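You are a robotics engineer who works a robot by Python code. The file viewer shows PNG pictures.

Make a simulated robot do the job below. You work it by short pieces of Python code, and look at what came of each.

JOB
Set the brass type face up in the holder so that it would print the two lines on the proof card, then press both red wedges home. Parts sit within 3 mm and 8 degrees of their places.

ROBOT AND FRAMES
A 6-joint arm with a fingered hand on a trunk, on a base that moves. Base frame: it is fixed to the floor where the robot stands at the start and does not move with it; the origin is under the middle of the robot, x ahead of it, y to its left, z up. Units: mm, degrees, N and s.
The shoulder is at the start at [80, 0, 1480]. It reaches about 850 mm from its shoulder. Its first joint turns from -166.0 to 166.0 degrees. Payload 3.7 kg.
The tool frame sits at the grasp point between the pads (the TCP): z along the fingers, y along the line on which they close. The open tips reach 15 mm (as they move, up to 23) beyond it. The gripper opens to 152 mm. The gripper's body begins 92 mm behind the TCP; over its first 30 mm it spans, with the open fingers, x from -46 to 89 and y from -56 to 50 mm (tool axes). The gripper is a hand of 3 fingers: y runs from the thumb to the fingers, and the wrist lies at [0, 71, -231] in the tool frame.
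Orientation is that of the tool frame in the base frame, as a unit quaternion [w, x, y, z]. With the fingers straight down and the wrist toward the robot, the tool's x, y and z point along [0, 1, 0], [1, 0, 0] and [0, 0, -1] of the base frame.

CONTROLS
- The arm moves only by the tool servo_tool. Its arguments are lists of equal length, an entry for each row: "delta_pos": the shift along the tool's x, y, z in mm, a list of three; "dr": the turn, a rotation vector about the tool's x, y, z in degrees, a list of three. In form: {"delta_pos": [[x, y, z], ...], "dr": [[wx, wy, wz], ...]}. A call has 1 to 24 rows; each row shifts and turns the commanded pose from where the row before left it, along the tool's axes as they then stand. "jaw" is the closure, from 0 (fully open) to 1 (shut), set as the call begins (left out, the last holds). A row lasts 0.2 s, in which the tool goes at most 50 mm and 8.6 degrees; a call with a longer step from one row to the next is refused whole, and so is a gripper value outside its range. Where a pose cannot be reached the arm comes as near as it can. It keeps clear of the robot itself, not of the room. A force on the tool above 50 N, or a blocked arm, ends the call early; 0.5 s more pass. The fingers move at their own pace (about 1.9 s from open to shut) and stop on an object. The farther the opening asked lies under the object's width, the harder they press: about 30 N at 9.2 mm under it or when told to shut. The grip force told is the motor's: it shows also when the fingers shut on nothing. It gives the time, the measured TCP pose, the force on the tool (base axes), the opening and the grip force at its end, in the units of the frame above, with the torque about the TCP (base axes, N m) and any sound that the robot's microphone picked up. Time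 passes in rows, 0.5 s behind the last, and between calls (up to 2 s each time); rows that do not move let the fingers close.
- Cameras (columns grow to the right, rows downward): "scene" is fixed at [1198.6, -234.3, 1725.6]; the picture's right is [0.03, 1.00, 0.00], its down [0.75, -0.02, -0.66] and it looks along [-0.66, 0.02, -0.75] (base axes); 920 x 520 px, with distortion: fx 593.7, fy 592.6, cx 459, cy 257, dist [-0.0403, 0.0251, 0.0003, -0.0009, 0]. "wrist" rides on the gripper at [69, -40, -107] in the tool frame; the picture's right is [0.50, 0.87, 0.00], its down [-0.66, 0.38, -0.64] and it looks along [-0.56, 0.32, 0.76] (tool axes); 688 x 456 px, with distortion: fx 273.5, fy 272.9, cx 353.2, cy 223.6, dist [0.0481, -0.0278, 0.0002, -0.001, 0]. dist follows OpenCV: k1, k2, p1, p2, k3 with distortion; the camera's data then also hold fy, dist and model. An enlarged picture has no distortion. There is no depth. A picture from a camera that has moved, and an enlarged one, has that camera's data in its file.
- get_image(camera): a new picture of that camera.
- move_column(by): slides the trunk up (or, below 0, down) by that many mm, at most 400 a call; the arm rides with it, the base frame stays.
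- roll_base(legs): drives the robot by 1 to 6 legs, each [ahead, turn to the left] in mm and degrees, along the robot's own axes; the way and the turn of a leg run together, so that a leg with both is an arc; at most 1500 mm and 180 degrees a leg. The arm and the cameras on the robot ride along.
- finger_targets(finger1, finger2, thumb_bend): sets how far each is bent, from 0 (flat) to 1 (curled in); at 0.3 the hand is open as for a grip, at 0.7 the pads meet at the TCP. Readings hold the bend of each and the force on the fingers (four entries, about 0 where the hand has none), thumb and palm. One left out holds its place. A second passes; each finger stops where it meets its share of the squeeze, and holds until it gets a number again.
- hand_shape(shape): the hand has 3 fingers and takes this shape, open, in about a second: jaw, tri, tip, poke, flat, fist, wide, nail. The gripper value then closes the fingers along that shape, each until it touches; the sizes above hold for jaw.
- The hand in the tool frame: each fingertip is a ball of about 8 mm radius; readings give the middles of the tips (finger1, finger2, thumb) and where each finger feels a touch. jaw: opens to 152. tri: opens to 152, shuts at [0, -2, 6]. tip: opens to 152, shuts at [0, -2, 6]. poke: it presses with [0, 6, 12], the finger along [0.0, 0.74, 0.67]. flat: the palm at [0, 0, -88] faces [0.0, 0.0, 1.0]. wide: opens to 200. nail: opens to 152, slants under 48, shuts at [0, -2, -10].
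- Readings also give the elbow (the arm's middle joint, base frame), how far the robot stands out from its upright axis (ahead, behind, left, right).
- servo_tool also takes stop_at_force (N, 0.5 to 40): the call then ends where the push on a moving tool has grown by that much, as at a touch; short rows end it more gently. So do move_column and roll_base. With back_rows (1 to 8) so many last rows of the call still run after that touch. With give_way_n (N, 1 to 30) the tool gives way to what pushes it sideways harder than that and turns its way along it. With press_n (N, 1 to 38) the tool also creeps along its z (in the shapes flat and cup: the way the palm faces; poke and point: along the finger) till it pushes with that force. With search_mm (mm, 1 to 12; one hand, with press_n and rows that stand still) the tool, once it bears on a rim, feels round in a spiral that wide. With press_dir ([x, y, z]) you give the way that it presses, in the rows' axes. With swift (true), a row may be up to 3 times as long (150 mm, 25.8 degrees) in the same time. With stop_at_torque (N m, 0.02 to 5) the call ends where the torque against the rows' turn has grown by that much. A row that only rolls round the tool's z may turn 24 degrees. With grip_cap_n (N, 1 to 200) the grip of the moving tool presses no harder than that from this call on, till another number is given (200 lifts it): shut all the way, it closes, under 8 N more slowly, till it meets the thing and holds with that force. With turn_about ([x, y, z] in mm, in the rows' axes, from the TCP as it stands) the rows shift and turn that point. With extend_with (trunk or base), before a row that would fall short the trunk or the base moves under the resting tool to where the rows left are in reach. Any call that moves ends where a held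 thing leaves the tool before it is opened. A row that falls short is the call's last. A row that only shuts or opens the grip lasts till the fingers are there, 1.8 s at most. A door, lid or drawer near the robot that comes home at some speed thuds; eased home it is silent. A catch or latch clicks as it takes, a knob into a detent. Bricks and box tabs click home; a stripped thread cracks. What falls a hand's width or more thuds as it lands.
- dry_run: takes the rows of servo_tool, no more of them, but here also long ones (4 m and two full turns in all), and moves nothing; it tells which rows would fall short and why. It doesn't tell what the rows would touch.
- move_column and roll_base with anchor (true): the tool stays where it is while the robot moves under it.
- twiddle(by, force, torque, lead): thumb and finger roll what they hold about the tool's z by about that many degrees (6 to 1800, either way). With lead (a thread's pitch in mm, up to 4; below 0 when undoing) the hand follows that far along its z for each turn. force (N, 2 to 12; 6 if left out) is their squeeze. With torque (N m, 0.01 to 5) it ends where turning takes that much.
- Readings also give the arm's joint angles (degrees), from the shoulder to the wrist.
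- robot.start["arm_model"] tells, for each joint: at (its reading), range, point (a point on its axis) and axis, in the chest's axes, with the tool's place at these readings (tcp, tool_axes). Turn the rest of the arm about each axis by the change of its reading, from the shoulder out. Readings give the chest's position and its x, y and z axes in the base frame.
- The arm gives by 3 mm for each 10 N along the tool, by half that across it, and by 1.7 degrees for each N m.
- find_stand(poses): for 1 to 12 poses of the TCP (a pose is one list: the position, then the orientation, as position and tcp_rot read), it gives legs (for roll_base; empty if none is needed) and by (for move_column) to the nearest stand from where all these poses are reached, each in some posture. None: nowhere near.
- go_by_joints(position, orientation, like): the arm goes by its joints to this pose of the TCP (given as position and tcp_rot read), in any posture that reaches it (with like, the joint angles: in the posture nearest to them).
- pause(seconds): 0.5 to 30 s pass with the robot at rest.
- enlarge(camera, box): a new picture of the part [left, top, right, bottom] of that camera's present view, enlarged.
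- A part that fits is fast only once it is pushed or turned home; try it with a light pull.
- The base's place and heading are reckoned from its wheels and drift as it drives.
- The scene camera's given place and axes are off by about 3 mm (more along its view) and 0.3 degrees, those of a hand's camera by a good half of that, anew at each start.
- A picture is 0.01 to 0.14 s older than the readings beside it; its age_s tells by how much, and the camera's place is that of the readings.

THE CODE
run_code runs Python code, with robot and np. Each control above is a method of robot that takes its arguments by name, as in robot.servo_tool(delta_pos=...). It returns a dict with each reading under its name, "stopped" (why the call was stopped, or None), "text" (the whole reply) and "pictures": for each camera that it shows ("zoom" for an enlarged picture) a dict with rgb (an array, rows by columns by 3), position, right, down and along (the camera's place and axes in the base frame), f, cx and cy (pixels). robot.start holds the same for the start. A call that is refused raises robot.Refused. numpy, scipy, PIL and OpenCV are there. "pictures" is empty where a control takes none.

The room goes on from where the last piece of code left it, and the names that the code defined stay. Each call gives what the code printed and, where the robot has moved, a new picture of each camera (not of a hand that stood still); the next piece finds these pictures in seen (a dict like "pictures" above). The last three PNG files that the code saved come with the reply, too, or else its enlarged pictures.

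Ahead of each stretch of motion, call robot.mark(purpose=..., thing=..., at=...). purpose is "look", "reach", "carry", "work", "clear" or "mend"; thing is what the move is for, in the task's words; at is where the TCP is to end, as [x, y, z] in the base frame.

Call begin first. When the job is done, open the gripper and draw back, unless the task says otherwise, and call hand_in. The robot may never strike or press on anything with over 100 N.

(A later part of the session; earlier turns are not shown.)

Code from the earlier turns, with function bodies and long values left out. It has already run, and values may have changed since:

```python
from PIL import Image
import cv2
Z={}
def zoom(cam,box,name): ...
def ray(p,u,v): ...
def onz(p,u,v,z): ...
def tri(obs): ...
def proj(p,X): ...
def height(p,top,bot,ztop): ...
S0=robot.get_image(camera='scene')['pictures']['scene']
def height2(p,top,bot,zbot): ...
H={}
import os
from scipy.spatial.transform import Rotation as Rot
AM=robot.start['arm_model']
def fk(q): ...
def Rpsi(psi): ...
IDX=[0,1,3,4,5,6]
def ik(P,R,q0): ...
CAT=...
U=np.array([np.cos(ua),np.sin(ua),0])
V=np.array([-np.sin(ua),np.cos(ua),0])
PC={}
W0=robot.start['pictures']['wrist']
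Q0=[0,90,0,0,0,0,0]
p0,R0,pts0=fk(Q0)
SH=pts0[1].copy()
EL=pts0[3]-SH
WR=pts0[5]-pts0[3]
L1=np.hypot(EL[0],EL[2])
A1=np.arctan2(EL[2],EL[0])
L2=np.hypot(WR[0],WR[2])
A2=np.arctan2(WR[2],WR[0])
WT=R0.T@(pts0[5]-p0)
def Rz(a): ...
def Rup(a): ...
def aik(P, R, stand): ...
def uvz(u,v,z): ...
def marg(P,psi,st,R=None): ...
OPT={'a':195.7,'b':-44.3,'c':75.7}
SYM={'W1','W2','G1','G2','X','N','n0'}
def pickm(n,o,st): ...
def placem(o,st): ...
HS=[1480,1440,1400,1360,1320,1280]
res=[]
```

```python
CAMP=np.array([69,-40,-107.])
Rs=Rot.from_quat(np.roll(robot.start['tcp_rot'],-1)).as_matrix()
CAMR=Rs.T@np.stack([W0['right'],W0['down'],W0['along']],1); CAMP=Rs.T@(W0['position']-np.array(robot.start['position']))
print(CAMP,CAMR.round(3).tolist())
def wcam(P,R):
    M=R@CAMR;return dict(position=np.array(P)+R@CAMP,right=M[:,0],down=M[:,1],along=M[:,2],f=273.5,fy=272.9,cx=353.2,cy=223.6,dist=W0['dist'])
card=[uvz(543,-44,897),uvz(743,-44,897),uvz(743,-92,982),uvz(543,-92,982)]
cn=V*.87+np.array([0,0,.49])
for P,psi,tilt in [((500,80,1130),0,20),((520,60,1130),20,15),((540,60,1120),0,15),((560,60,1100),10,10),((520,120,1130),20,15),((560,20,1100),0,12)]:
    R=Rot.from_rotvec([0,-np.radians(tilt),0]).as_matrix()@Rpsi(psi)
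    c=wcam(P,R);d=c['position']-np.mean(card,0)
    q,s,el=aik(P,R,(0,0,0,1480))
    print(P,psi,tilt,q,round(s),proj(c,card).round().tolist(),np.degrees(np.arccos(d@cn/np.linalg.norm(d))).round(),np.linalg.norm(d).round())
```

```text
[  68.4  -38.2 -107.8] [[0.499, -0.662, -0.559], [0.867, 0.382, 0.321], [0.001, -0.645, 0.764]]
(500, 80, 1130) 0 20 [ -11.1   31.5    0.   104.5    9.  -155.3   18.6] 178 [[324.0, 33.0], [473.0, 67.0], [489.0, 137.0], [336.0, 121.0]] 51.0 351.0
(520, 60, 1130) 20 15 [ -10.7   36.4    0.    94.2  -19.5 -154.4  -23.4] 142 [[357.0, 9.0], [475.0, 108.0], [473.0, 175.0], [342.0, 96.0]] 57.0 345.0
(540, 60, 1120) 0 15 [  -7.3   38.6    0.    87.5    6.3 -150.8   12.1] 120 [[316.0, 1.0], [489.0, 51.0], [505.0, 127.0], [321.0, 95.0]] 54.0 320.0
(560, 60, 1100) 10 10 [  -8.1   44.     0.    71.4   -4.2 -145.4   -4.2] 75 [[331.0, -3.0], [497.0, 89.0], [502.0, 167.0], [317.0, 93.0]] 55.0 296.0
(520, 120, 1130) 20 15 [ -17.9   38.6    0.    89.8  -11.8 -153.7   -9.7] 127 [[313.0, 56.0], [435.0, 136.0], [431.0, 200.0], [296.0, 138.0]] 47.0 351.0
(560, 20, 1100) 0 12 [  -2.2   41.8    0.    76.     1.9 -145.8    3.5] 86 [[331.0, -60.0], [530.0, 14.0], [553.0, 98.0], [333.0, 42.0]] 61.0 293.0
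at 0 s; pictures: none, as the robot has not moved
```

```python
from scipy.optimize import minimize
def fkw(q,st):
    p,R,_=fk(q);Rb=Rz(np.radians(st[2]));return Rb@p+[st[0],st[1],st[3]],Rb@R
st0=(0,0,0,1480);qs=np.array(AM['at'])
def cost(x,show=False):
    q=np.zeros(7);q[IDX]=x;P,R=fkw(q,st0);c=wcam(P,R);uv=proj(c,card);d=c['position']-np.mean(card,0)
    ang=np.degrees(np.arccos(d@cn/np.linalg.norm(d)));tilt=np.degrees(np.arccos(-R[2,2]))
    pen=(np.maximum(0,225-uv[:,0])**2+np.maximum(0,uv[:,0]-560)**2+np.maximum(0,15-uv[:,1])**2+np.maximum(0,uv[:,1]-190)**2).sum()*.1
    pen+=max(0,ang-60)**2*10+max(0,1060-P[2])**2+max(0,np.linalg.norm(d)-380)**2*.1
    if show:print(q,P,R[:,2].round(2),np.degrees(np.arctan2(R[1,1],R[0,1])).round(),uv.round().tolist(),round(ang),round(tilt),np.linalg.norm(d).round())
    return pen+np.linalg.norm(P-[272,-533,1172])*.3+tilt**2*.1+np.abs(q-qs).sum()*.2
for x0 in ([-10,55,40,-35,-110,-60],[-15,50,50,-20,-110,-30],[-15,60,30,-40,-105,-80]):
    s=minimize(cost,x0,bounds=list(zip([-90,0,20,-160,-112,-168],[90,120,140,160,-10,168])),method='SLSQP');print(s.fun);cost(s.x,True)
```

```text
258.93559755492925
[ -23.    68.5    0.    32.5  -48.5 -112.   -94.8] [ 615.9  129.6 1184.5] [-0.1 -0.1 -1. ] 101.0 [[390.0, 44.0], [329.0, 183.0], [287.0, 192.0], [351.0, 13.0]] 60 10 372.0
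290.2925471019201
[ -15.2   68.2    0.    28.7  -33.2 -109.   -42.6] [ 692.9   89.7 1154.1] [ 0.3 -0.  -0.9] 58.0 [[354.0, 70.0], [423.0, 14.0], [381.0, 80.0], [315.0, 15.0]] 60 20 295.0
258.1746877438495
[ -21.5   75.1    0.    20.   -45.4 -112.   -84.3] [ 619.6  123.1 1194.8] [-0.1 -0.1 -1. ] 93.0 [[388.0, 35.0], [344.0, 180.0], [305.0, 194.0], [346.0, 12.0]] 60 9 381.0
at 0 s; pictures: none, as the robot has not moved
```

```python
def quatR(qq): return Rot.from_quat(np.roll(qq,-1)).as_matrix()
def pose(r): return np.array(r['position'],float),quatR(r['tcp_rot'])
CMD=list(pose(robot.start)); LAST=robot.start; LOG=[]
def rows_from(poses,start=None):
    P,R=CMD if start is None else start;dp=[];dr=[]
    for Pn,Rn in poses:
        dp.append((R.T@(np.array(Pn)-P)).tolist());dr.append(np.degrees(Rot.from_matrix(R.T@Rn).as_rotvec()).tolist());P,R=np.array(Pn,float),Rn
    return dp,dr
def psi_of(R): return np.degrees(np.arctan2(R[1,1],R[0,1]))
def brief(r):
    P,R=pose(r)
    print('t',r['time'],'P',P,'err',P-CMD[0],'rot err',np.degrees(Rot.from_matrix(R@CMD[1].T).as_rotvec()).round(2).tolist(),'psi',round(psi_of(R),1),'F',r['force'],'w',r['gripper_width'],'g',r['finger_force'],'q',r['joint angles'],'stop',r['stopped'])
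def run(poses,**kw):
    global LAST
    dp,dr=rows_from(poses)
    r=robot.servo_tool(delta_pos=dp,dr=dr,**kw);LAST=r;LOG.append(r)
    if r['stopped']: CMD[0],CMD[1]=pose(r)
    else: CMD[0],CMD[1]=np.array(poses[-1][0],float),poses[-1][1]
    brief(r);return r
def ease(n,a=0.25):
    t=np.linspace(0,1,401);v=np.minimum(1,np.minimum(t,1-t)/a+.15);s=np.r_[0,np.cumsum((v[1:]+v[:-1])/2)];s/=s[-1]
    return np.interp(np.arange(1,n+1)/n,t,s)
qL=np.array([-23,66.5,0,32.5,-47,-111,-93.])
cost(qL[IDX],True)
path=[fkw(qs+(qL-qs)*s,st0) for s in ease(23,0.15)]
dp,dr=rows_from(path);print(np.linalg.norm(dp,axis=1).max(),np.linalg.norm(dr,axis=1).max())
print(robot.dry_run(delta_pos=dp,dr=dr)['text'])
robot.mark(purpose='look',thing='proof card',at=path[-1][0].round().tolist())
r=run(path);print(r['text'])
```

```text
[ -23.    66.5    0.    32.5  -47.  -111.   -93. ] [ 611.2  132.  1162.9] [-0.1 -0.1 -1. ] 101.0 [[383.0, 44.0], [322.0, 188.0], [276.0, 200.0], [341.0, 11.0]] 60 10 351.0
40.557534630293745 4.912552356070303
every row is in reach
fingertips at the last pose, as now bent (base frame): [[533.0, 160.0, 1161.0], [676.0, 185.0, 1142.0], [627.0, 49.0, 1165.0]]
t 5.0 P [ 612.8  131.  1161.7] err [ 1.6 -1.  -1.2] rot err [-0.21, 0.13, -0.1] psi 100.6 F [0.4, 0.4, -0.4] w 151.8 g 0.1 q [-22.9, 68.0, 0.0, 28.8, -46.6, -109.6, -91.4] stop None
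time: 5.0
position: [612.8, 131.0, 1161.7]
tcp_rot: [-0.063, -0.088, 0.992, -0.062]
force: [0.4, 0.4, -0.4]
wrist_torque: [-0.01, 0.01, 0.01]
gripper_width: 151.8
finger_force: 0.1
shape: jaw
bend: [0.3, 0.3, 0.3]
finger forces: [0.0, 0.0, 0.0, 0.0, 0.1, 0.1]
fingertips: [[72.9, 41.8, 6.0], [-73.0, 42.2, 5.6], [0.1, -83.9, 5.2]]
joint angles: [-22.9, 68.0, 0.0, 28.8, -46.6, -109.6, -91.4]
elbow: [386.7, 127.6, 1382.9]
joints allow a turn about the tool's z of: [0.0, -80.0]
trunk travel left (down, up): [-840.0, 0.0]
robot x, y, heading: [0.3, 1.4, 0.3]
stands out: [691.0, 268.0, 304.0, 304.0]
chest position: [1.1, 0.1, 1479.6]
chest axes: [[1.0, 0.0, 0.0], [0.0, 1.0, -0.0003], [0.0, 0.0003, 1.0]]
at 5 s; pictures: scene, wrist
```

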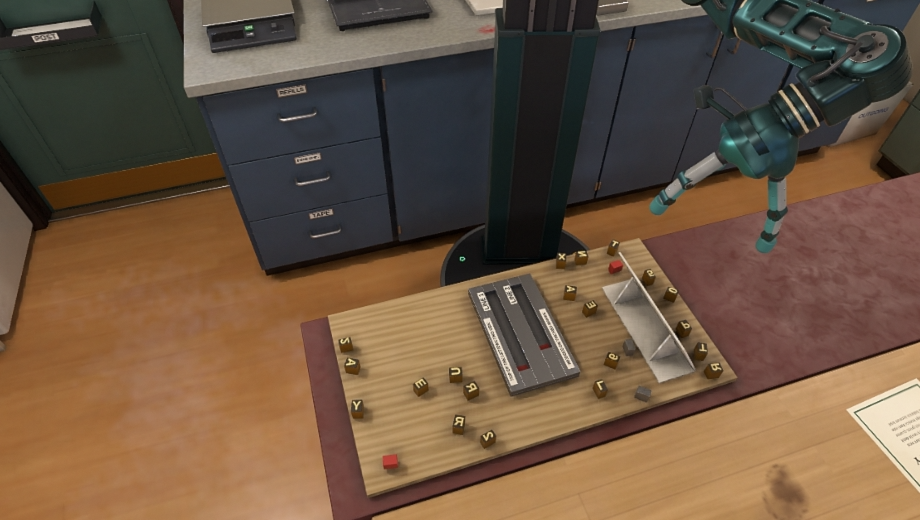

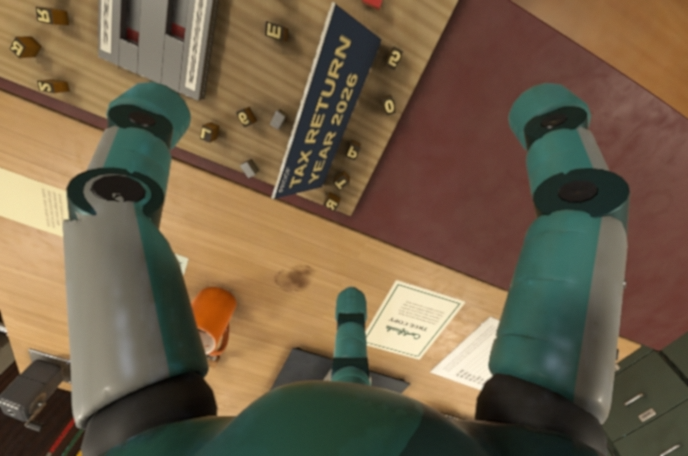

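```python
W1=seen['wrist']
zoom('wrist',[230,0,430,215],'card')
Image.fromarray(np.rot90(Z['card']['rgb'],-1)).resize((904,1376),Image.BICUBIC).save('card.png')
zoom('wrist',[320,30,435,125],'dig')
zoom('wrist',[180,95,300,185],'dig2')
```

```text
card 2.14 times; it has an f, cx and cy of its own 585.3 392.5 470.4 (452, 688, 3)
dig 4.87 times; it has an f, cx and cy of its own 1332.0 226.6 929.7 (452, 688, 3)
dig2 5.05 times; it has an f, cx and cy of its own 1382.2 907.3 644.5 (452, 688, 3)
at 5 s; pictures: card.png, dig.png, dig2.png
```

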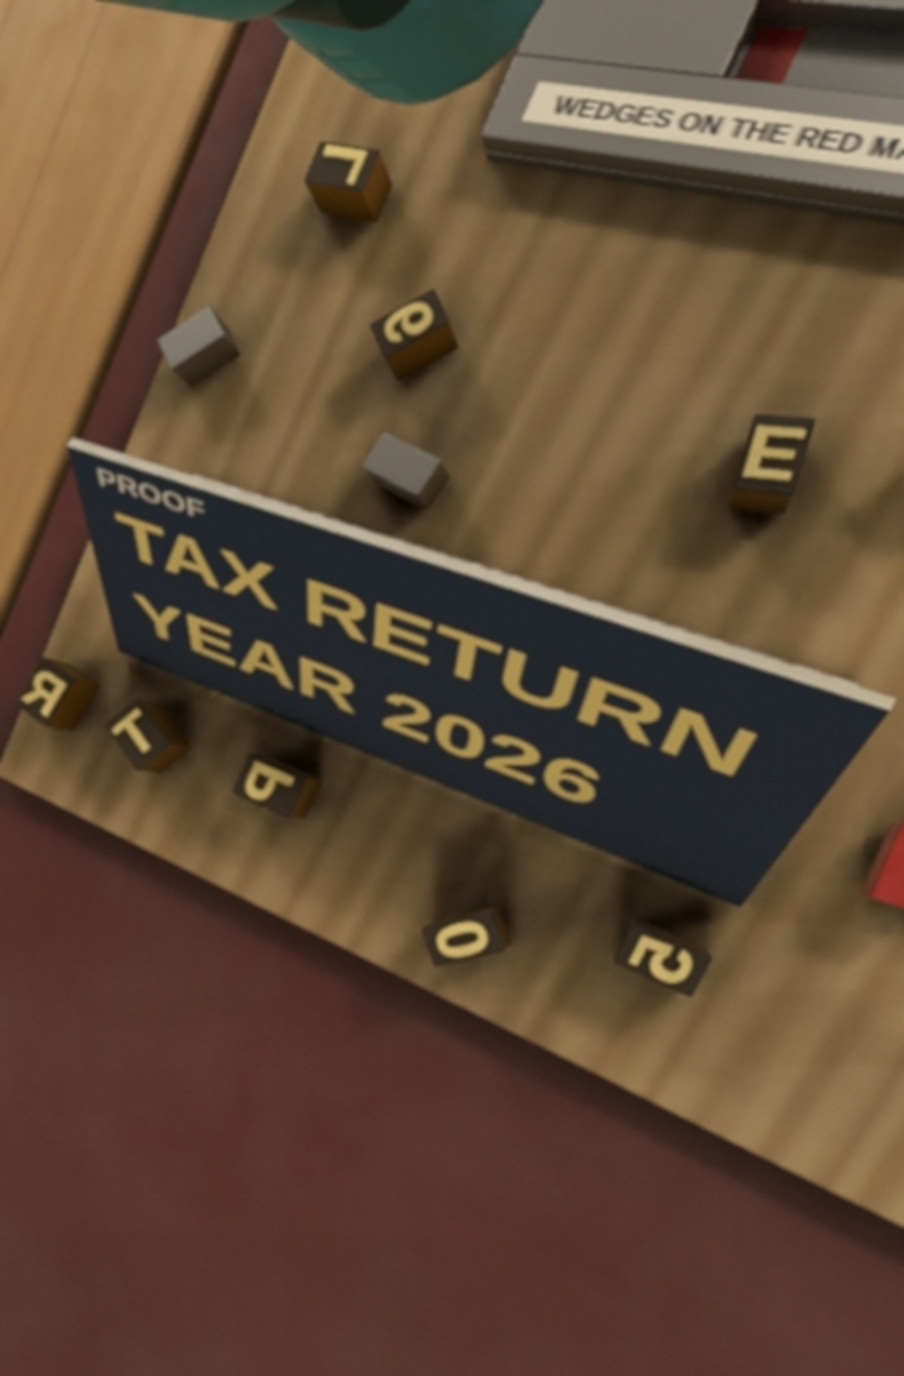

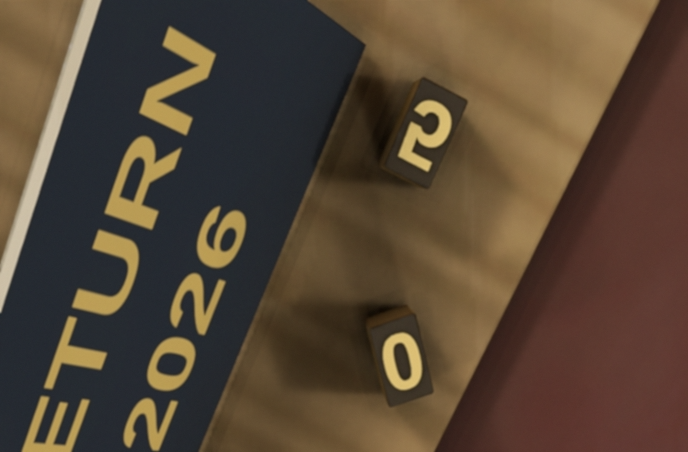

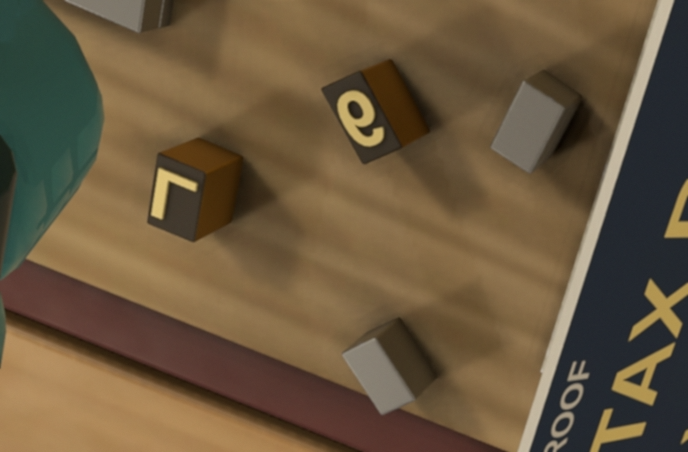

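```python
def ortho(p,C,ang,z,half=(20,20),res=0.1):
    # top view, picture-up = direction ang
    a=np.radians(ang);up=np.array([np.cos(a),np.sin(a),0]);rt=np.array([np.sin(a),-np.cos(a),0])
    xs=np.arange(-half[0],half[0],res)+res/2;ys=np.arange(-half[1],half[1],res)+res/2
    X,Y=np.meshgrid(xs,ys);Pw=np.array([C[0],C[1],z])+X[...,None]*rt-Y[...,None]*up
    uv=proj(p,Pw.reshape(-1,3)).reshape(len(ys),len(xs),2).astype(np.float32)
    return cv2.remap(p['rgb'],uv[...,0],uv[...,1],cv2.INTER_CUBIC)
def zoom_at(cam,X,pic=None,w=None):
    pic=pic or robot.get_image(camera=cam)['pictures'][cam]
    u,v=proj(pic,X)[0];Hh,Ww=pic['rgb'].shape[:2];w=w or Ww/6;h=w*Hh/Ww
    u=np.clip(u,w/2,Ww-w/2);v=np.clip(v,h/2,Hh-h/2)
    return robot.enlarge(camera=cam,box=[int(u-w/2),int(v-h/2),int(u+w/2),int(v+h/2)])['pictures']['zoom']
SZ={n:zoom_at('scene',PC[n][0],S0) for n in PC}
tiles=[]
for n in PC:
    t=ortho(SZ[n],PC[n][0],PC[n][1],PC[n][0][2],(15,15),0.125).copy();cv2.putText(t,n,(3,18),0,.6,(255,255,255),2);tiles.append(t)
Image.fromarray(np.vstack([np.hstack(tiles[i:i+6]) for i in range(0,24,6)])).save('tiles.png')
```

```text
at 5 s; pictures: tiles.png
```

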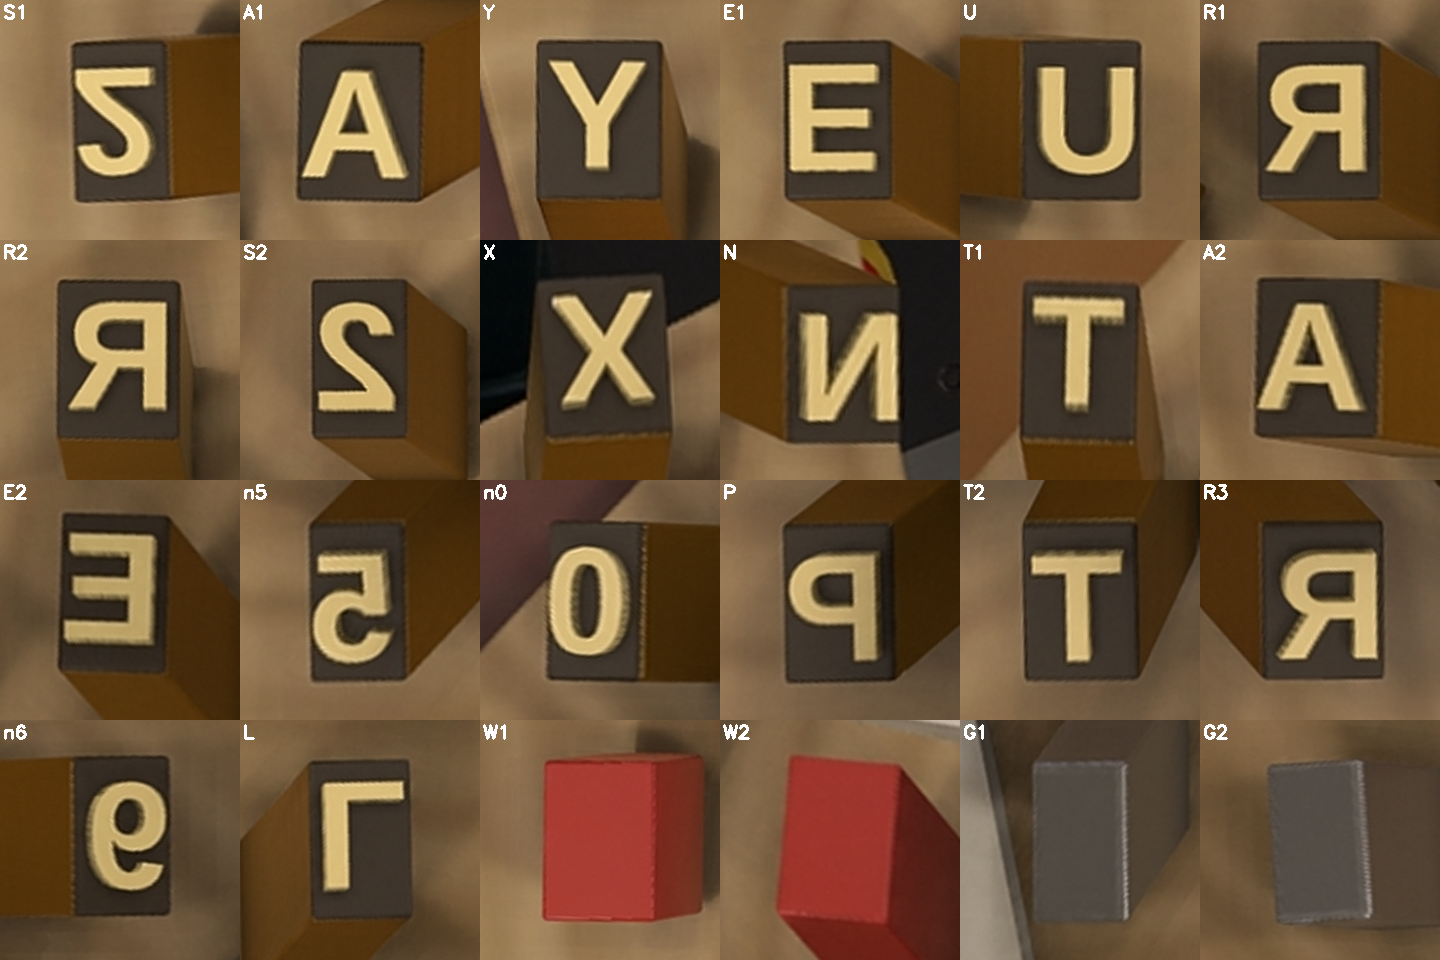

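```python
for n in ('S1','E1','n6'): PC[n]=(PC[n][0],(PC[n][1]+360)%360-180)
zoom('wrist',[95,0,215,80],'slotend')
zoom('wrist',[0,0,115,100],'left')
Image.fromarray(np.hstack([ortho(Z['h2'],uvz(650,-283,0),-74.3,910,(50,65),0.15),ortho(Z['h1'],uvz(520,-283,0),-74.3,910,(50,65),0.15)])).save('ho.png')
```

```text
slotend 5.58 times; it has an f, cx and cy of its own 1526.0 1432.6 1238.5 (452, 688, 3)
left 3.77 times; it has an f, cx and cy of its own 1031.2 1497.7 909.3 (452, 688, 3)
at 5 s; pictures: slotend.png, left.png, ho.png
```

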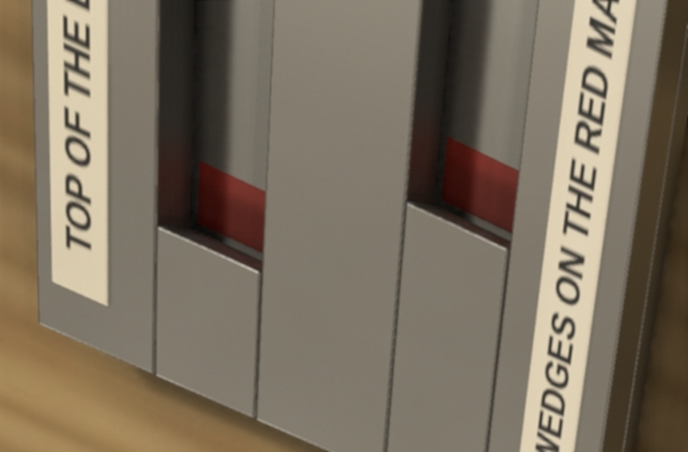

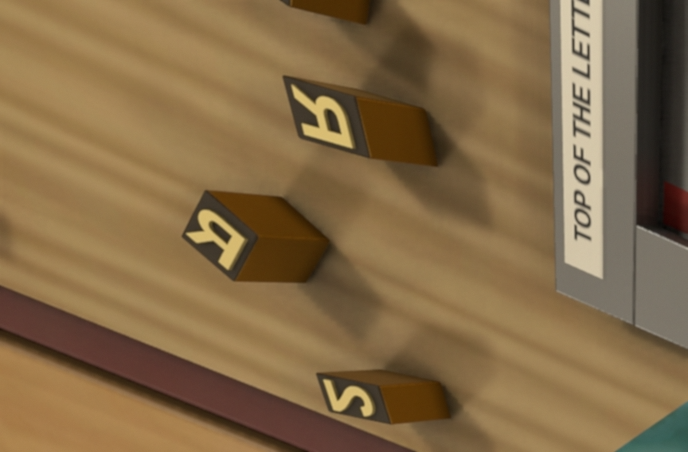

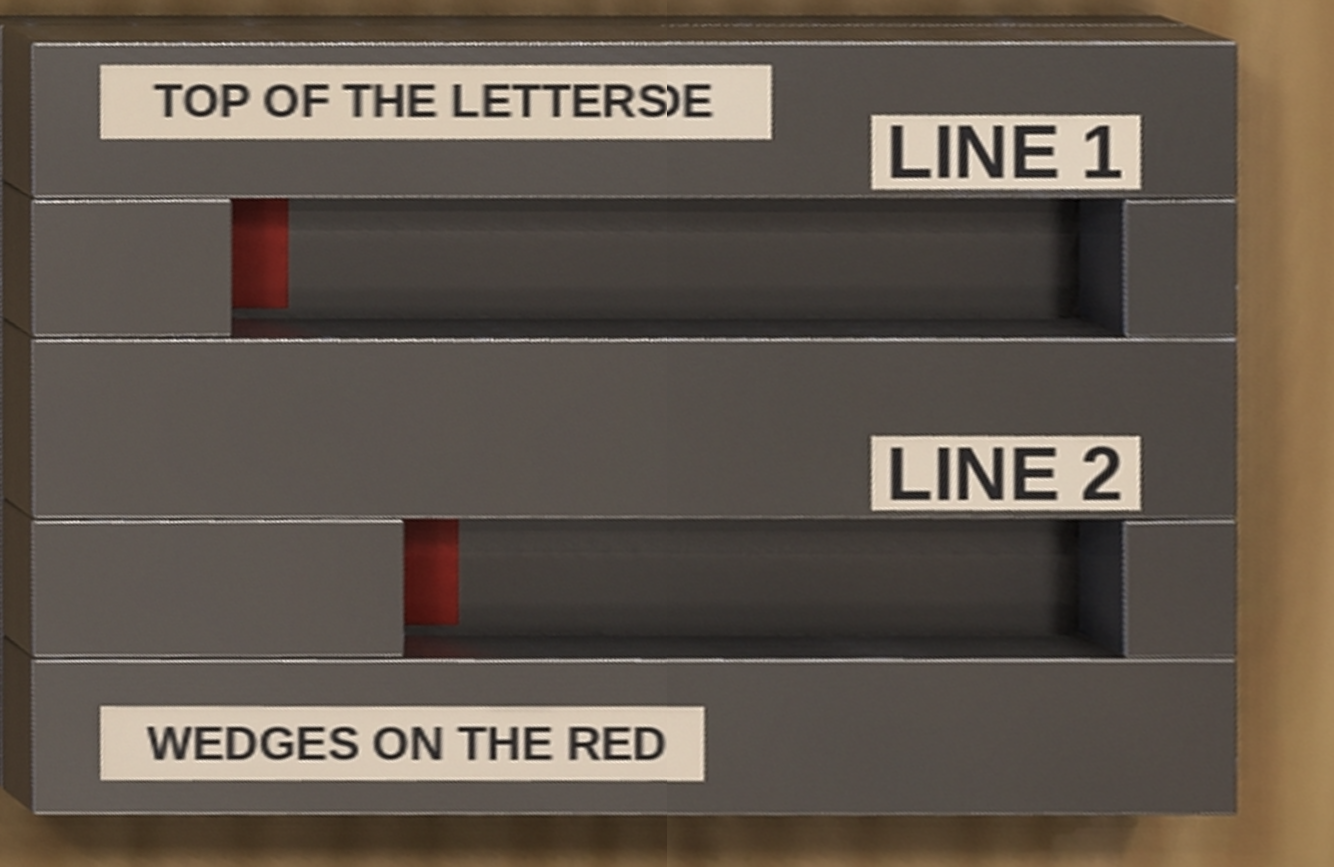

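```python
print(pose(LAST)[1].T@(W1['position']-pose(LAST)[0]), pose(LAST)[1].T@np.stack([W1['right'],W1['down'],W1['along']],1)*1000)
PC['W2']=(PC['W2'][0],109.);PC['G2']=(PC['G2'][0],61.);PC['X']=(PC['X'][0],171.5);PC['E2']=(PC['E2'][0],115.)
NEED=[n for n in PC if n not in('n5','L','P')]
# allowed "top" directions
TOPS={n:[PC[n][1]] for n in NEED}
for n in ('X','N','n0','W1','G2'): TOPS[n].append(PC[n][1]+180)
TOPS['G1']=[185.]; TOPS['W2']=[109.]   # face finger (top+90) away from the card
def vaik(P,psi,st):
    # vectorised, vertical tool.  returns margin
    x,y,h,z=st;a=np.radians(psi);w=np.stack([P[...,0]+WT[1]*np.cos(a)-x-80*np.cos(np.radians(h)),P[...,1]+WT[1]*np.sin(a)-y-80*np.sin(np.radians(h)),P[...,2]-WT[2]-z+0*a],-1)
    az=np.arctan2(w[...,1],w[...,0]);r=np.hypot(w[...,0],w[...,1]);D=np.hypot(r,w[...,2])
    g=np.arccos(np.clip((D*D-L1*L1-L2*L2)/(2*L1*L2),-1,1));t1=np.arctan2(w[...,2],r)-np.arctan2(L2*np.sin(g),L1+L2*np.cos(g));be=t1+g-A2
    dl=a+np.pi-az;s4,c4=np.sin(np.radians(40)),np.cos(np.radians(40))
    ax=np.stack([s4*np.cos(dl),s4*np.sin(dl),-c4+0*dl],-1);f=np.stack([np.cos(be),0*be,np.sin(be)],-1)
    q6=np.degrees(np.arccos((ax*f).sum(-1)))
    n=np.stack([c4*np.cos(dl),c4*np.sin(dl),s4+0*dl],-1);b=np.stack([-np.sin(dl),np.cos(dl),0*dl],-1)
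    q7=180-np.abs(np.degrees(np.arctan2((f*b).sum(-1),(f*n).sum(-1))))
    el=z+L1*np.sin(t1)
    return np.minimum.reduce([113-q6,169-q7,(L1+L2-D-5)*1.0,(el-1070)/5])
print(vaik(np.array([500,-100,1000.]),np.array(-150.),(0,0,0,1400)))
SLOTPOS=dict(T1=(520,-307),T2=(605,-307),A2=(535,-307),X=(550,-307),G1=(565,-307),R1=(580,-307),E2=(592,-307),U=(620,-307),R3=(635,-307),N=(650,-307),W2=(657,-307),
 Y=(520,-259),E1=(535,-259),A1=(550,-259),R2=(565,-259),G2=(578,-259),S1=(590,-259),n0=(602,-259),S2=(614,-259),n6=(626,-259),W1=(632,-259))
HS=np.arange(1200,1481,20)
def table(ub,vb,hd):
    b=uvz(ub,vb,0);st=(b[0],b[1],hd,HS);out={}
    for n in NEED:
        out[n]=[]
        for t in TOPS[n]:
            for o in OPT:
                psi=np.full(len(HS),OPT[o]+t+74.3);m=PC[n][0]
                pk=np.minimum(*[vaik(np.array([m[0],m[1],z]),psi,st) for z in (913,945)])
                pl=np.minimum(*[vaik(uvz(*SLOTPOS[n],z),np.full(len(HS),OPT[o]),st) for z in (918,945)])
                out[n].append((t,o,pk,pl))
    return out
res=[]
for ub in (110,135,155):
  for vb in range(-560,41,20):
    for hd in (0.7,15.7,30.7):
        T=table(ub,vb,hd)
        ok={n:max(min(pk.max(),pl.max()) for t,o,pk,pl in T[n]) for n in NEED}
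        same=sum(max(np.minimum(pk,pl).max() for t,o,pk,pl in T[n])>0 for n in NEED)
        res.append((sum(v>0 for v in ok.values()),same,ub,vb,hd,{n:round(v) for n,v in ok.items() if v<=0}))
res.sort(key=lambda r:(-r[0],-r[1]))
for r in res[:30]:print(r)
```

```text
[  67.4  -38.6 -105.8] [[ 499.4 -664.2 -556.3]
 [ 866.4  381.7  322. ]
 [  -1.4 -642.8  766.1]]
4.973851507909922
(np.int64(20), np.int64(16), 155, -160, 15.7, {'A1': -3})
(np.int64(20), np.int64(15), 135, -200, 30.7, {'A1': -4})
(np.int64(20), np.int64(15), 135, -180, 15.7, {'A1': -4})
(np.int64(20), np.int64(15), 135, -160, 0.7, {'A1': -4})
(np.int64(20), np.int64(15), 155, -180, 30.7, {'A1': -2})
(np.int64(20), np.int64(15), 155, -160, 30.7, {'A1': 0})
(np.int64(20), np.int64(15), 155, -140, 0.7, {'A1': -3})
(np.int64(20), np.int64(15), 155, -140, 15.7, {'A1': 0})
(np.int64(20), np.int64(15), 155, -120, 0.7, {'A1': 0})
(np.int64(19), np.int64(16), 135, -420, 0.7, {'R2': -1, 'R3': -42})
(np.int64(19), np.int64(16), 155, -480, 15.7, {'R2': -2, 'R3': -53})
(np.int64(19), np.int64(16), 155, -480, 30.7, {'R2': -1, 'R3': -40})
(np.int64(19), np.int64(16), 155, -460, 15.7, {'R2': -2, 'R3': -39})
(np.int64(19), np.int64(16), 155, -440, 0.7, {'R2': -2, 'R3': -41})
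(np.int64(19), np.int64(16), 155, -440, 15.7, {'A2': -1, 'R3': -25})
(np.int64(19), np.int64(15), 110, -180, 15.7, {'A1': -2, 'S2': -4})
(np.int64(19), np.int64(15), 135, -180, 30.7, {'A1': -2, 'S2': -6})
(np.int64(19), np.int64(15), 135, -160, 15.7, {'A1': -2, 'S2': -3})
(np.int64(19), np.int64(15), 135, -160, 30.7, {'S2': -8, 'W1': -6})
(np.int64(19), np.int64(15), 135, -140, 0.7, {'A1': -2, 'S2': -5})
(np.int64(19), np.int64(15), 135, -140, 15.7, {'S2': -8, 'W1': -4})
(np.int64(19), np.int64(15), 135, -140, 30.7, {'S2': -7, 'W1': -19})
(np.int64(19), np.int64(15), 135, -120, 0.7, {'S2': -8, 'W1': -5})
(np.int64(19), np.int64(15), 135, -120, 15.7, {'S2': -8, 'W1': -17})
(np.int64(19), np.int64(15), 135, -100, 0.7, {'S2': -7, 'W1': -18})
(np.int64(19), np.int64(15), 155, -200, 30.7, {'A1': -4, 'S2': -1})
(np.int64(19), np.int64(15), 155, -180, 15.7, {'A1': -5, 'S2': -1})
(np.int64(19), np.int64(15), 155, -140, 30.7, {'S2': -10, 'W1': -5})
(np.int64(19), np.int64(15), 155, -120, 15.7, {'S2': -8, 'W1': -2})
(np.int64(19), np.int64(15), 155, -120, 30.7, {'S2': -10, 'W1': -17})
at 5 s; pictures: none, as the robot has not moved
```

```python
r=robot.get_image(camera='wrist');print(r['text']);w=r['pictures']['wrist'];print(w['position'],W1['position'],w['along'],W1['along'])
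def show(ub,vb,hd,tol=0):
    T=table(ub,vb,hd)
    def rg(m): 
        k=HS[m>-tol];return f'{k.min()}-{k.max()}({m.max():.0f})' if len(k) else f'no({m.max():.0f})'
    for n in NEED:
        print(n,' | '.join(f'{o}{"" if t==TOPS[n][0] else "f"} pk {rg(pk)} pl {rg(pl)}' for t,o,pk,pl in T[n] if min(pk.max(),pl.max())>-8))
show(155,-150,15.7,1)
print();show(155,-420,15.7,1)
```

```text
taken
[ 566.1   96.2 1279.3] [ 566.1   96.2 1279.3] [ 0.4  0.3 -0.9] [ 0.4  0.3 -0.9]
S1 a pk 1340-1480(24) pl 1420-1480(11) | c pk 1320-1480(22) pl 1480-1480(0)
A1 c pk 1280-1420(15) pl no(-1)
Y a pk 1220-1360(15) pl 1420-1480(13)
E1 a pk 1320-1480(24) pl 1420-1480(13) | c pk 1320-1480(23) pl no(-2)
U a pk 1380-1480(16) pl 1400-1480(16) | c pk 1400-1480(11) pl 1440-1480(7)
R1 c pk 1360-1440(9) pl 1460-1480(5)
R2 a pk 1220-1340(10) pl 1420-1480(13)
S2 c pk 1220-1260(2) pl 1480-1480(2)
X af pk 1420-1480(14) pl 1420-1480(14) | cf pk 1420-1480(14) pl 1460-1480(4)
N a pk 1420-1480(15) pl 1400-1480(16) | b pk no(-7) pl no(-3) | bf pk 1440-1480(8) pl no(-3) | cf pk 1420-1480(15) pl 1420-1480(10)
T1 c pk 1440-1480(7) pl 1460-1480(3)
A2 c pk 1420-1480(13) pl 1460-1480(4)
E2 c pk 1400-1480(15) pl 1460-1480(5)
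n0 a pk no(-2) pl 1420-1480(10) | c pk 1480-1480(-1) pl 1480-1480(1) | af pk 1400-1480(17) pl 1420-1480(10)
T2 a pk 1360-1480(25) pl 1400-1480(15) | c pk 1320-1480(22) pl 1440-1480(6)
R3 a pk 1340-1480(21) pl 1400-1480(16) | b pk 1300-1380(8) pl no(-7)
n6 a pk no(-5) pl 1400-1480(9) | c pk 1380-1480(11) pl 1460-1480(3)
W1 af pk 1200-1300(9) pl 1400-1480(9)
W2 b pk 1420-1480(13) pl no(-3) | c pk 1420-1480(13) pl 1420-1480(10)
G1 a pk 1440-1480(7) pl 1420-1480(14) | c pk no(-4) pl 1460-1480(4)
G2 c pk 1360-1480(10) pl 1480-1480(-0) | af pk 1340-1480(24) pl 1420-1480(12)

S1 a pk 1420-1480(13) pl 1400-1480(15)
A1 b pk 1400-1480(15) pl 1460-1480(4)
Y a pk 1380-1480(17) pl 1420-1480(13) | b pk 1400-1480(18) pl 1460-1480(4)
E1 a pk 1400-1480(16) pl 1420-1480(13)
U a pk 1400-1480(7) pl 1400-1480(10) | b pk 1480-1480(2) pl 1460-1480(3)
R1 a pk no(-8) pl 1420-1480(12) | b pk 1380-1480(19) pl 1480-1480(0)
R2 a pk 1420-1440(3) pl 1420-1480(14) | b pk no(-6) pl 1460-1480(5)
S2 b pk 1340-1480(24) pl 1440-1480(7)
X b pk 1420-1480(14) pl no(-1) | af pk 1420-1480(12) pl 1420-1480(13)
N a pk 1400-1480(16) pl 1400-1480(9) | b pk 1400-1480(16) pl 1460-1480(5) | af pk no(-6) pl 1400-1480(9) | bf pk no(-8) pl 1460-1480(5)
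T1 b pk 1380-1480(21) pl no(-2)
A2 a pk no(-4) pl 1420-1480(13) | b pk no(-7) pl no(-1)
E2 a pk no(-6) pl 1420-1480(11) | b pk 1380-1480(15) pl 1480-1480(1)
n0 a pk 1240-1380(12) pl 1400-1480(15) | af pk 1280-1340(6) pl 1400-1480(15) | bf pk 1320-1480(21) pl 1440-1480(6)
T2 a pk 1220-1360(14) pl 1420-1480(11)
R3 
n6 a pk 1360-1400(4) pl 1400-1480(16)
W1 b pk 1320-1480(22) pl 1440-1480(8) | c pk 1320-1480(24) pl no(-7) | af pk no(-6) pl 1400-1480(16) | bf pk no(-4) pl 1440-1480(8) | cf pk no(-2) pl no(-7)
W2 a pk 1480-1480(-1) pl 1400-1480(8) | b pk 1440-1480(7) pl 1440-1480(6) | c pk 1400-1480(4) pl no(-4)
G1 b pk 1340-1480(9) pl 1480-1480(-1)
G2 af pk 1200-1320(12) pl 1420-1480(14) | bf pk 1260-1400(17) pl 1460-1480(5)
at 5 s; pictures: none, as the robot has not moved
```

```python
WID=dict(S1=12,S2=12,A1=15.5,A2=15.5,Y=15.5,E1=13.25,E2=13.25,U=14.9,R1=15.3,R2=15.3,R3=15.3,X=15.7,N=14.9,T1=14.3,T2=14.3,n5=12,n0=12,P=14,n6=12,L=12.5,W1=13.75,W2=13.75,G1=12,G2=12)
def dirv(a): a=np.radians(a);return np.array([np.cos(a),np.sin(a),0])
def rect_dist(p,n):
    m,t=PC[n];d=np.array(p)-m;return np.hypot(max(abs(d@dirv(t))-10,0),max(abs(d@dirv(t+90))-WID[n]/2,0))
for n in NEED:
    for t in TOPS[n]:
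        c=PC[n][0]+9*dirv(t+90)
        dd={m:min(rect_dist(c+r*dirv(t+90+k),m)-10 for k in (0,120,240) for r in (20,27)) for m in PC if m!=n}
        print(n,round(t),{m:round(v) for m,v in dd.items() if v<12},end=' ; ')
```

```text
S1 -78 {'A1': -10} ; A1 79 {'S1': 0} ; Y -179 {} ; E1 -55 {} ; U -87 {'R1': 0} ; R1 115 {'U': -10} ; R2 168 {} ; S2 118 {'R2': 5} ; X 172 {} ; X 352 {'N': -8} ; N -85 {'X': -5} ; N 95 {'X': -2} ; T1 147 {'W2': 7} ; A2 80 {'E2': 11} ; E2 115 {'A2': -6} ; n0 59 {} ; n0 239 {'n5': 6} ; T2 -14 {'P': 5, 'R3': 2} ; R3 -85 {} ; n6 61 {'G1': -1} ; W1 96 {} ; W1 276 {} ; W2 109 {'T1': -2} ; G1 185 {'n6': 3} ; G2 61 {} ; G2 241 {} ;
at 5 s; pictures: none, as the robot has not moved
```

```python
HS=np.arange(1360,1481,10)
def table(ub,vb,hd,names,sp=None):
    b=uvz(ub,vb,0);st=(b[0],b[1],hd,HS);out={}
    for n in names:
        out[n]=[]
        for t in TOPS[n]:
            for o in OPT:
                psi=np.full(len(HS),OPT[o]+t+74.3);m=PC[n][0]+8*dirv(t+90)
                pk=np.minimum(*[vaik(np.array([m[0],m[1],z]),psi,st) for z in (915,940)])
                pl=np.minimum(*[vaik(uvz(*SLOTPOS[n],z)+10*U,np.full(len(HS),OPT[o]),st) for z in (920,940)])
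                out[n].append((t,o,pk,pl))
    return out
SLOTPOS.update(G2=(565,-307),G1=(578,-259),R3=(580,-307),R1=(635,-307),R2=(565,-259))
def search(names,vr,hds=(0.7,8.2,15.7,23.2,30.7),top=8):
    res=[]
    for ub in (95,115,135,155):
      for vb in vr:
        for hd in hds:
            T=table(ub,vb,hd,names)
            M=np.array([np.max([np.minimum(pk,pl) for t,o,pk,pl in T[n]],0) for n in names])
            sc=np.minimum(M,2).clip(-12).sum(0)+M.min(0).clip(-12)*.2;k=sc.argmax()
            res.append((round(sc[k],1),ub,vb,hd,int(HS[k]),{n:round(M[i,k]) for i,n in enumerate(names) if M[i,k]<2}))
    res.sort(key=lambda r:-r[0])
    for r in res[:top]:print(r)
search(['T1','A2','X','G2','R3','E2','T2'],range(-300,41,20))
print()
search(['U','R1','N','Y','E1','A1','R2','G1','S1','n0','S2','n6','W1','W2'],range(-560,-299,10))
print()
search(['U','R1','N','Y','E1','A1','R2','S1','S2','W1'],range(-560,-299,10))
```

```text
(np.float64(15.1), 155, -160, 30.7, 1480, {})
(np.float64(15.1), 155, -140, 15.7, 1480, {})
(np.float64(15.1), 155, -120, 0.7, 1480, {})
(np.float64(14.9), 135, -140, 23.2, 1480, {})
(np.float64(14.9), 135, -120, 8.2, 1480, {})
(np.float64(14.9), 155, -160, 23.2, 1480, {})
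(np.float64(14.9), 155, -140, 8.2, 1480, {})
(np.float64(14.9), 155, -140, 23.2, 1480, {})

(np.float64(21.0), 135, -400, 30.7, 1480, {'A1': 2, 'R2': 2, 'G1': 1, 'n6': -2, 'W1': 1})
(np.float64(21.0), 135, -360, 0.7, 1480, {'A1': 2, 'R2': 1, 'G1': 2, 'n6': -2, 'W1': 1})
(np.float64(20.4), 135, -390, 23.2, 1480, {'A1': 2, 'R2': 2, 'G1': 1, 'n6': -3, 'W1': 1})
(np.float64(20.4), 135, -370, 8.2, 1480, {'A1': 2, 'R2': 1, 'G1': 2, 'n6': -3, 'W1': 1})
(np.float64(20.2), 135, -380, 15.7, 1480, {'A1': 2, 'R2': 1, 'G1': 2, 'n6': -3, 'W1': 1})
(np.float64(19.9), 135, -350, 0.7, 1480, {'A1': 1, 'R2': 2, 'G1': 0, 'n6': -2})
(np.float64(19.3), 135, -390, 30.7, 1480, {'A1': 1, 'R2': 2, 'G1': 0, 'n6': -2})
(np.float64(19.2), 135, -410, 30.7, 1480, {'R2': 0, 'n6': -2, 'W1': -1})

(np.float64(20.5), 155, -470, 23.2, 1440, {})
(np.float64(20.5), 155, -460, 15.7, 1440, {})
(np.float64(20.5), 155, -450, 8.2, 1440, {})
(np.float64(20.4), 155, -470, 15.7, 1440, {})
(np.float64(20.4), 155, -470, 30.7, 1440, {})
(np.float64(20.4), 155, -430, 0.7, 1440, {})
(np.float64(20.3), 155, -440, 8.2, 1440, {'R1': 2})
(np.float64(20.2), 155, -460, 23.2, 1440, {'R1': 2})
at 5 s; pictures: none, as the robot has not moved
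```

```python
rim=[(139,420),(158,338),(205,284),(275,241),(530,260),(580,288),(618,321)]
for z in (150,200,250,300,350): print(z,np.array([np.hypot(*onz(Z['c3'],*p,z)[:2]) for p in rim]))
# rectangle fit on a level plane
from scipy.ndimage import gaussian_filter, map_coordinates
def prep(p,s=1.0):
    k='_g%.1f'%s
    if k not in p:
        a=p['rgb'].astype(np.float32);a=np.sqrt(a+8)*12
        p[k]=np.stack([gaussian_filter(a[...,i],s) for i in range(3)],-1)
    return p[k]
def samp(p,X,s=1.0):
    g=prep(p,s);uv=proj(p,X.reshape(-1,3)).astype(np.float32);n=len(uv);m=int(np.ceil(n/2000));pad=np.zeros((m*2000,2),np.float32);pad[:n]=uv
    pad=pad.reshape(m,2000,2)
    return cv2.remap(g,pad[...,0],pad[...,1],cv2.INTER_LINEAR,borderMode=cv2.BORDER_REPLICATE).reshape(-1,3)[:n].reshape(X.shape[:-1]+(3,))
def rect_score(p,C,ang,w,l=19.8,d=0.25,s=1.0):
    C=np.atleast_2d(C);a=dirv(ang);b=dirv(ang+90);t=np.linspace(-.85,.85,18)[:,None]
    E=np.stack([a*l/2+t*b*w/2,-a*l/2+t*b*w/2,b*w/2+t*a*l/2,-b*w/2+t*a*l/2]);N=np.stack([a,-a,b,-b])[:,None,:]
    X=C[:,None,None,:]+E[None];i=samp(p,X-N*d,s);o=samp(p,X+N*d,s)
    g=np.linalg.norm(o-i,axis=-1);sat=lambda c:c[...,0]-c[...,2]
    g=np.sqrt(np.minimum(g,45)+1)
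    ins=samp(p,X-N*.7,s);med=np.median(ins.reshape(len(C),-1,3),1)[:,None,None,:]
    wgt=np.exp(-(np.linalg.norm(ins-med,axis=-1)/22)**2)
    return (g*(.25+.75*wgt)).mean((1,2))
def fit_rect(p,C,ang,w,rng=4,arng=6,l=19.8):
    C=np.array(C,float);best=None
    g=np.arange(-rng,rng+.01,.4);G=np.array([[x,y,0] for x in g for y in g])
    for da in np.arange(-arng,arng+.1,2):
        sc=rect_score(p,C+G,ang+da,w,l,.45,1.6);k=sc.argmax()
        if best is None or sc[k]>best[0]:best=(sc[k],C+G[k],ang+da)
    f=lambda x:-rect_score(p,best[1]+[x[0],x[1],0],best[2]+x[2]*4,w+x[3],l+x[4],.25,1.2)[0]+.3*(x[3]**2+x[4]**2)
    s=minimize(f,np.zeros(5),method='Nelder-Mead',options=dict(initial_simplex=np.vstack([np.zeros(5),np.eye(5)*.25]),xatol=.01,fatol=.001))
    return best[1]+[s.x[0],s.x[1],0],best[2]+s.x[2]*4,w+s.x[3],l+s.x[4],-s.fun
def tile(p,C,ang,w,l=19.8,name='',half=15,res=.125):
    t=ortho(p,C,ang,C[2],(half,half),res).copy();c=half/res
    for sx in(-1,1):
        for sy in(-1,1):
            x,y=int(round(c+sx*w/2/res)),int(round(c+sy*l/2/res));cv2.line(t,(x,y),(x-sx*14,y),(0,255,0),1);cv2.line(t,(x,y),(x,y-sy*14),(0,255,0),1)
    cv2.putText(t,name,(3,18),0,.6,(255,255,255),2);return t
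tiles=[];FS={}
for n in PC:
    FS[n]=fit_rect(SZ[n],PC[n][0],PC[n][1],WID[n],1.2,4);print(n,FS[n][0],np.array(FS[n][1:]).round(2).tolist());tiles.append(tile(SZ[n],*FS[n][:4],n))
Image.fromarray(np.vstack([np.hstack(tiles[i:i+6]) for i in range(0,24,6)])).save('tiles.png')
```

```text
150 [267.5 302.8 325.9 350.9 355.4 351.1 343.2]
200 [258.1 276.9 289.1 305.7 308.5 308.1 305.1]
250 [254.9 256.1 255.7 261.9 262.6 267.1 270. ]
300 [258.1 241.5 227.  220.3 218.2 229.  239.1]
350 [267.4 234.5 205.  182.3 176.4 195.6 214.3]
S1 [ 665.6 -401.8  916. ] [-75.54, 11.97, 20.06, 4.95]
A1 [ 706.  -387.6  916. ] [77.83, 15.59, 19.96, 4.83]
Y [ 780.5 -373.7  916. ] [-178.95, 15.74, 19.88, 5.16]
E1 [ 746.2 -279.   916. ] [-54.43, 13.55, 20.0, 4.08]
U [ 726.5 -224.6  916. ] [-87.84, 15.0, 20.12, 4.78]
R1 [ 755.  -201.6  916. ] [114.84, 15.37, 19.96, 4.07]
R2 [ 810.3 -222.2  916. ] [167.46, 15.41, 19.94, 4.85]
S2 [ 834.2 -180.7  916. ] [118.07, 12.04, 19.96, 4.82]
X [496.2 -25.5 916. ] [172.36, 15.87, 19.75, 3.93]
N [490.4  12.7 916. ] [-85.19, 14.91, 19.8, 3.65]
T1 [467.9  76.9 916. ] [145.75, 14.62, 19.81, 3.75]
A2 [571.2 -20.7 916. ] [79.45, 15.38, 19.99, 4.62]
E2 [605.8   8.2 916. ] [115.56, 13.3, 19.74, 3.95]
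n5 [540.4 126.6 916. ] [16.17, 11.99, 19.83, 3.71]
n0 [580.3 156.3 916. ] [57.7, 12.09, 20.08, 3.75]
P [652.2 158.5 916. ] [15.9, 13.81, 19.85, 3.26]
T2 [697.4 174.  916. ] [-12.73, 13.93, 19.77, 4.11]
R3 [733.6 183.9 916. ] [-84.14, 15.28, 19.31, 3.74]
n6 [709.   25.6 916. ] [60.76, 12.1, 20.04, 4.45]
L [758.8  -2.5 916. ] [-164.66, 12.69, 19.92, 3.98]
W1 [ 863.2 -321.4  912. ] [95.71, 13.86, 19.65, 4.29]
W2 [512.8  72.5 912. ] [110.48, 13.75, 19.85, 3.91]
G1 [684.   59.6 912. ] [5.77, 11.74, 19.91, 3.26]
G2 [768.3  62.7 912. ] [63.76, 11.88, 19.87, 3.23]
at 5 s; pictures: tiles.png
```

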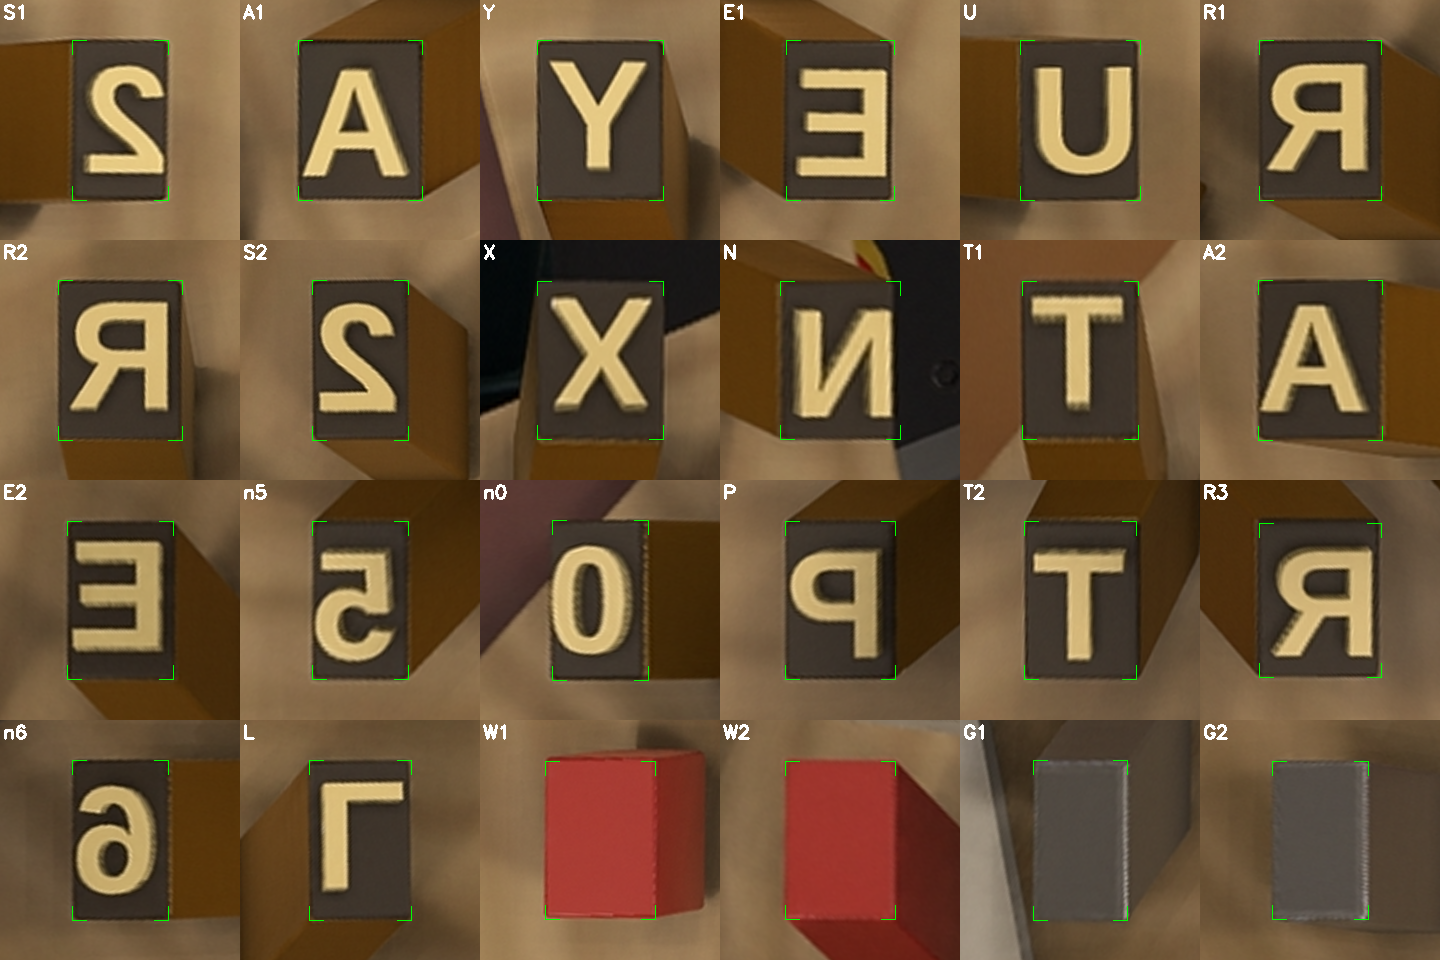

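```python
for n in PC: PC[n]=(FS[n][0],FS[n][1])
tiles=[];FW={};WZ1={}
for n in ['E2','n5','n0','P','T2','R3','n6','L','G1','G2','R1','R2','S2']:
    WZ1[n]=zoom_at('wrist',PC[n][0],W1)
    FW[n]=fit_rect(WZ1[n],PC[n][0],PC[n][1],WID[n],7,2,20);print(n,FW[n][0]-PC[n][0],round(FW[n][1]-PC[n][1],1),np.array(FW[n][2:]).round(2).tolist());tiles.append(tile(WZ1[n],*FW[n][:4],n))
for n in ['S1','A1','Y']:
    WZ1[n]=Z['c']
    FW[n]=fit_rect(WZ1[n],PC[n][0],PC[n][1],WID[n],7,2,20);print(n,FW[n][0]-PC[n][0],round(FW[n][1]-PC[n][1],1),np.array(FW[n][2:]).round(2).tolist());tiles.append(tile(WZ1[n],*FW[n][:4],n))
Image.fromarray(np.vstack([np.hstack(tiles[i:i+4]) for i in range(0,16,4)])).save('tiles.png')
```

```text
E2 [-1.2 -4.7  0. ] 1.6 [13.33, 19.33, 4.39]
n5 [-1.8 -6.   0. ] 1.2 [11.94, 20.11, 4.1]
n0 [-2.9 -5.9  0. ] 0.9 [12.01, 19.81, 3.63]
P [-3.4 -5.5  0. ] 0.4 [13.92, 19.74, 2.9]
T2 [-4.2 -5.3  0. ] 1.4 [14.02, 19.81, 3.16]
R3 [-4.4 -5.4  0. ] 0.8 [15.17, 19.81, 3.26]
n6 [-2.6 -3.8  0. ] 0.9 [11.8, 19.81, 4.46]
L [-3.3 -3.2  0. ] 1.3 [12.58, 19.66, 4.05]
G1 [-1.6 -5.1  0. ] 0.8 [11.61, 19.55, 4.56]
G2 [-2.3 -4.5  0. ] 1.4 [11.49, 19.56, 4.65]
R1 [-1.3 -0.5  0. ] 0.6 [15.31, 19.51, 4.82]
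R2 [-2.1  0.4  0. ] 0.4 [15.12, 19.51, 4.74]
S2 [-2.9  0.1  0. ] 1.3 [11.9, 19.51, 4.52]
S1 [ 1.7 -4.8  0. ] -1.6 [11.91, 19.97, 3.32]
A1 [ 1.2 -4.6  0. ] 0.8 [15.09, 19.68, 3.53]
Y [ 0.3 -4.   0. ] 1.0 [15.31, 19.52, 3.46]
at 5 s; pictures: tiles.png
```

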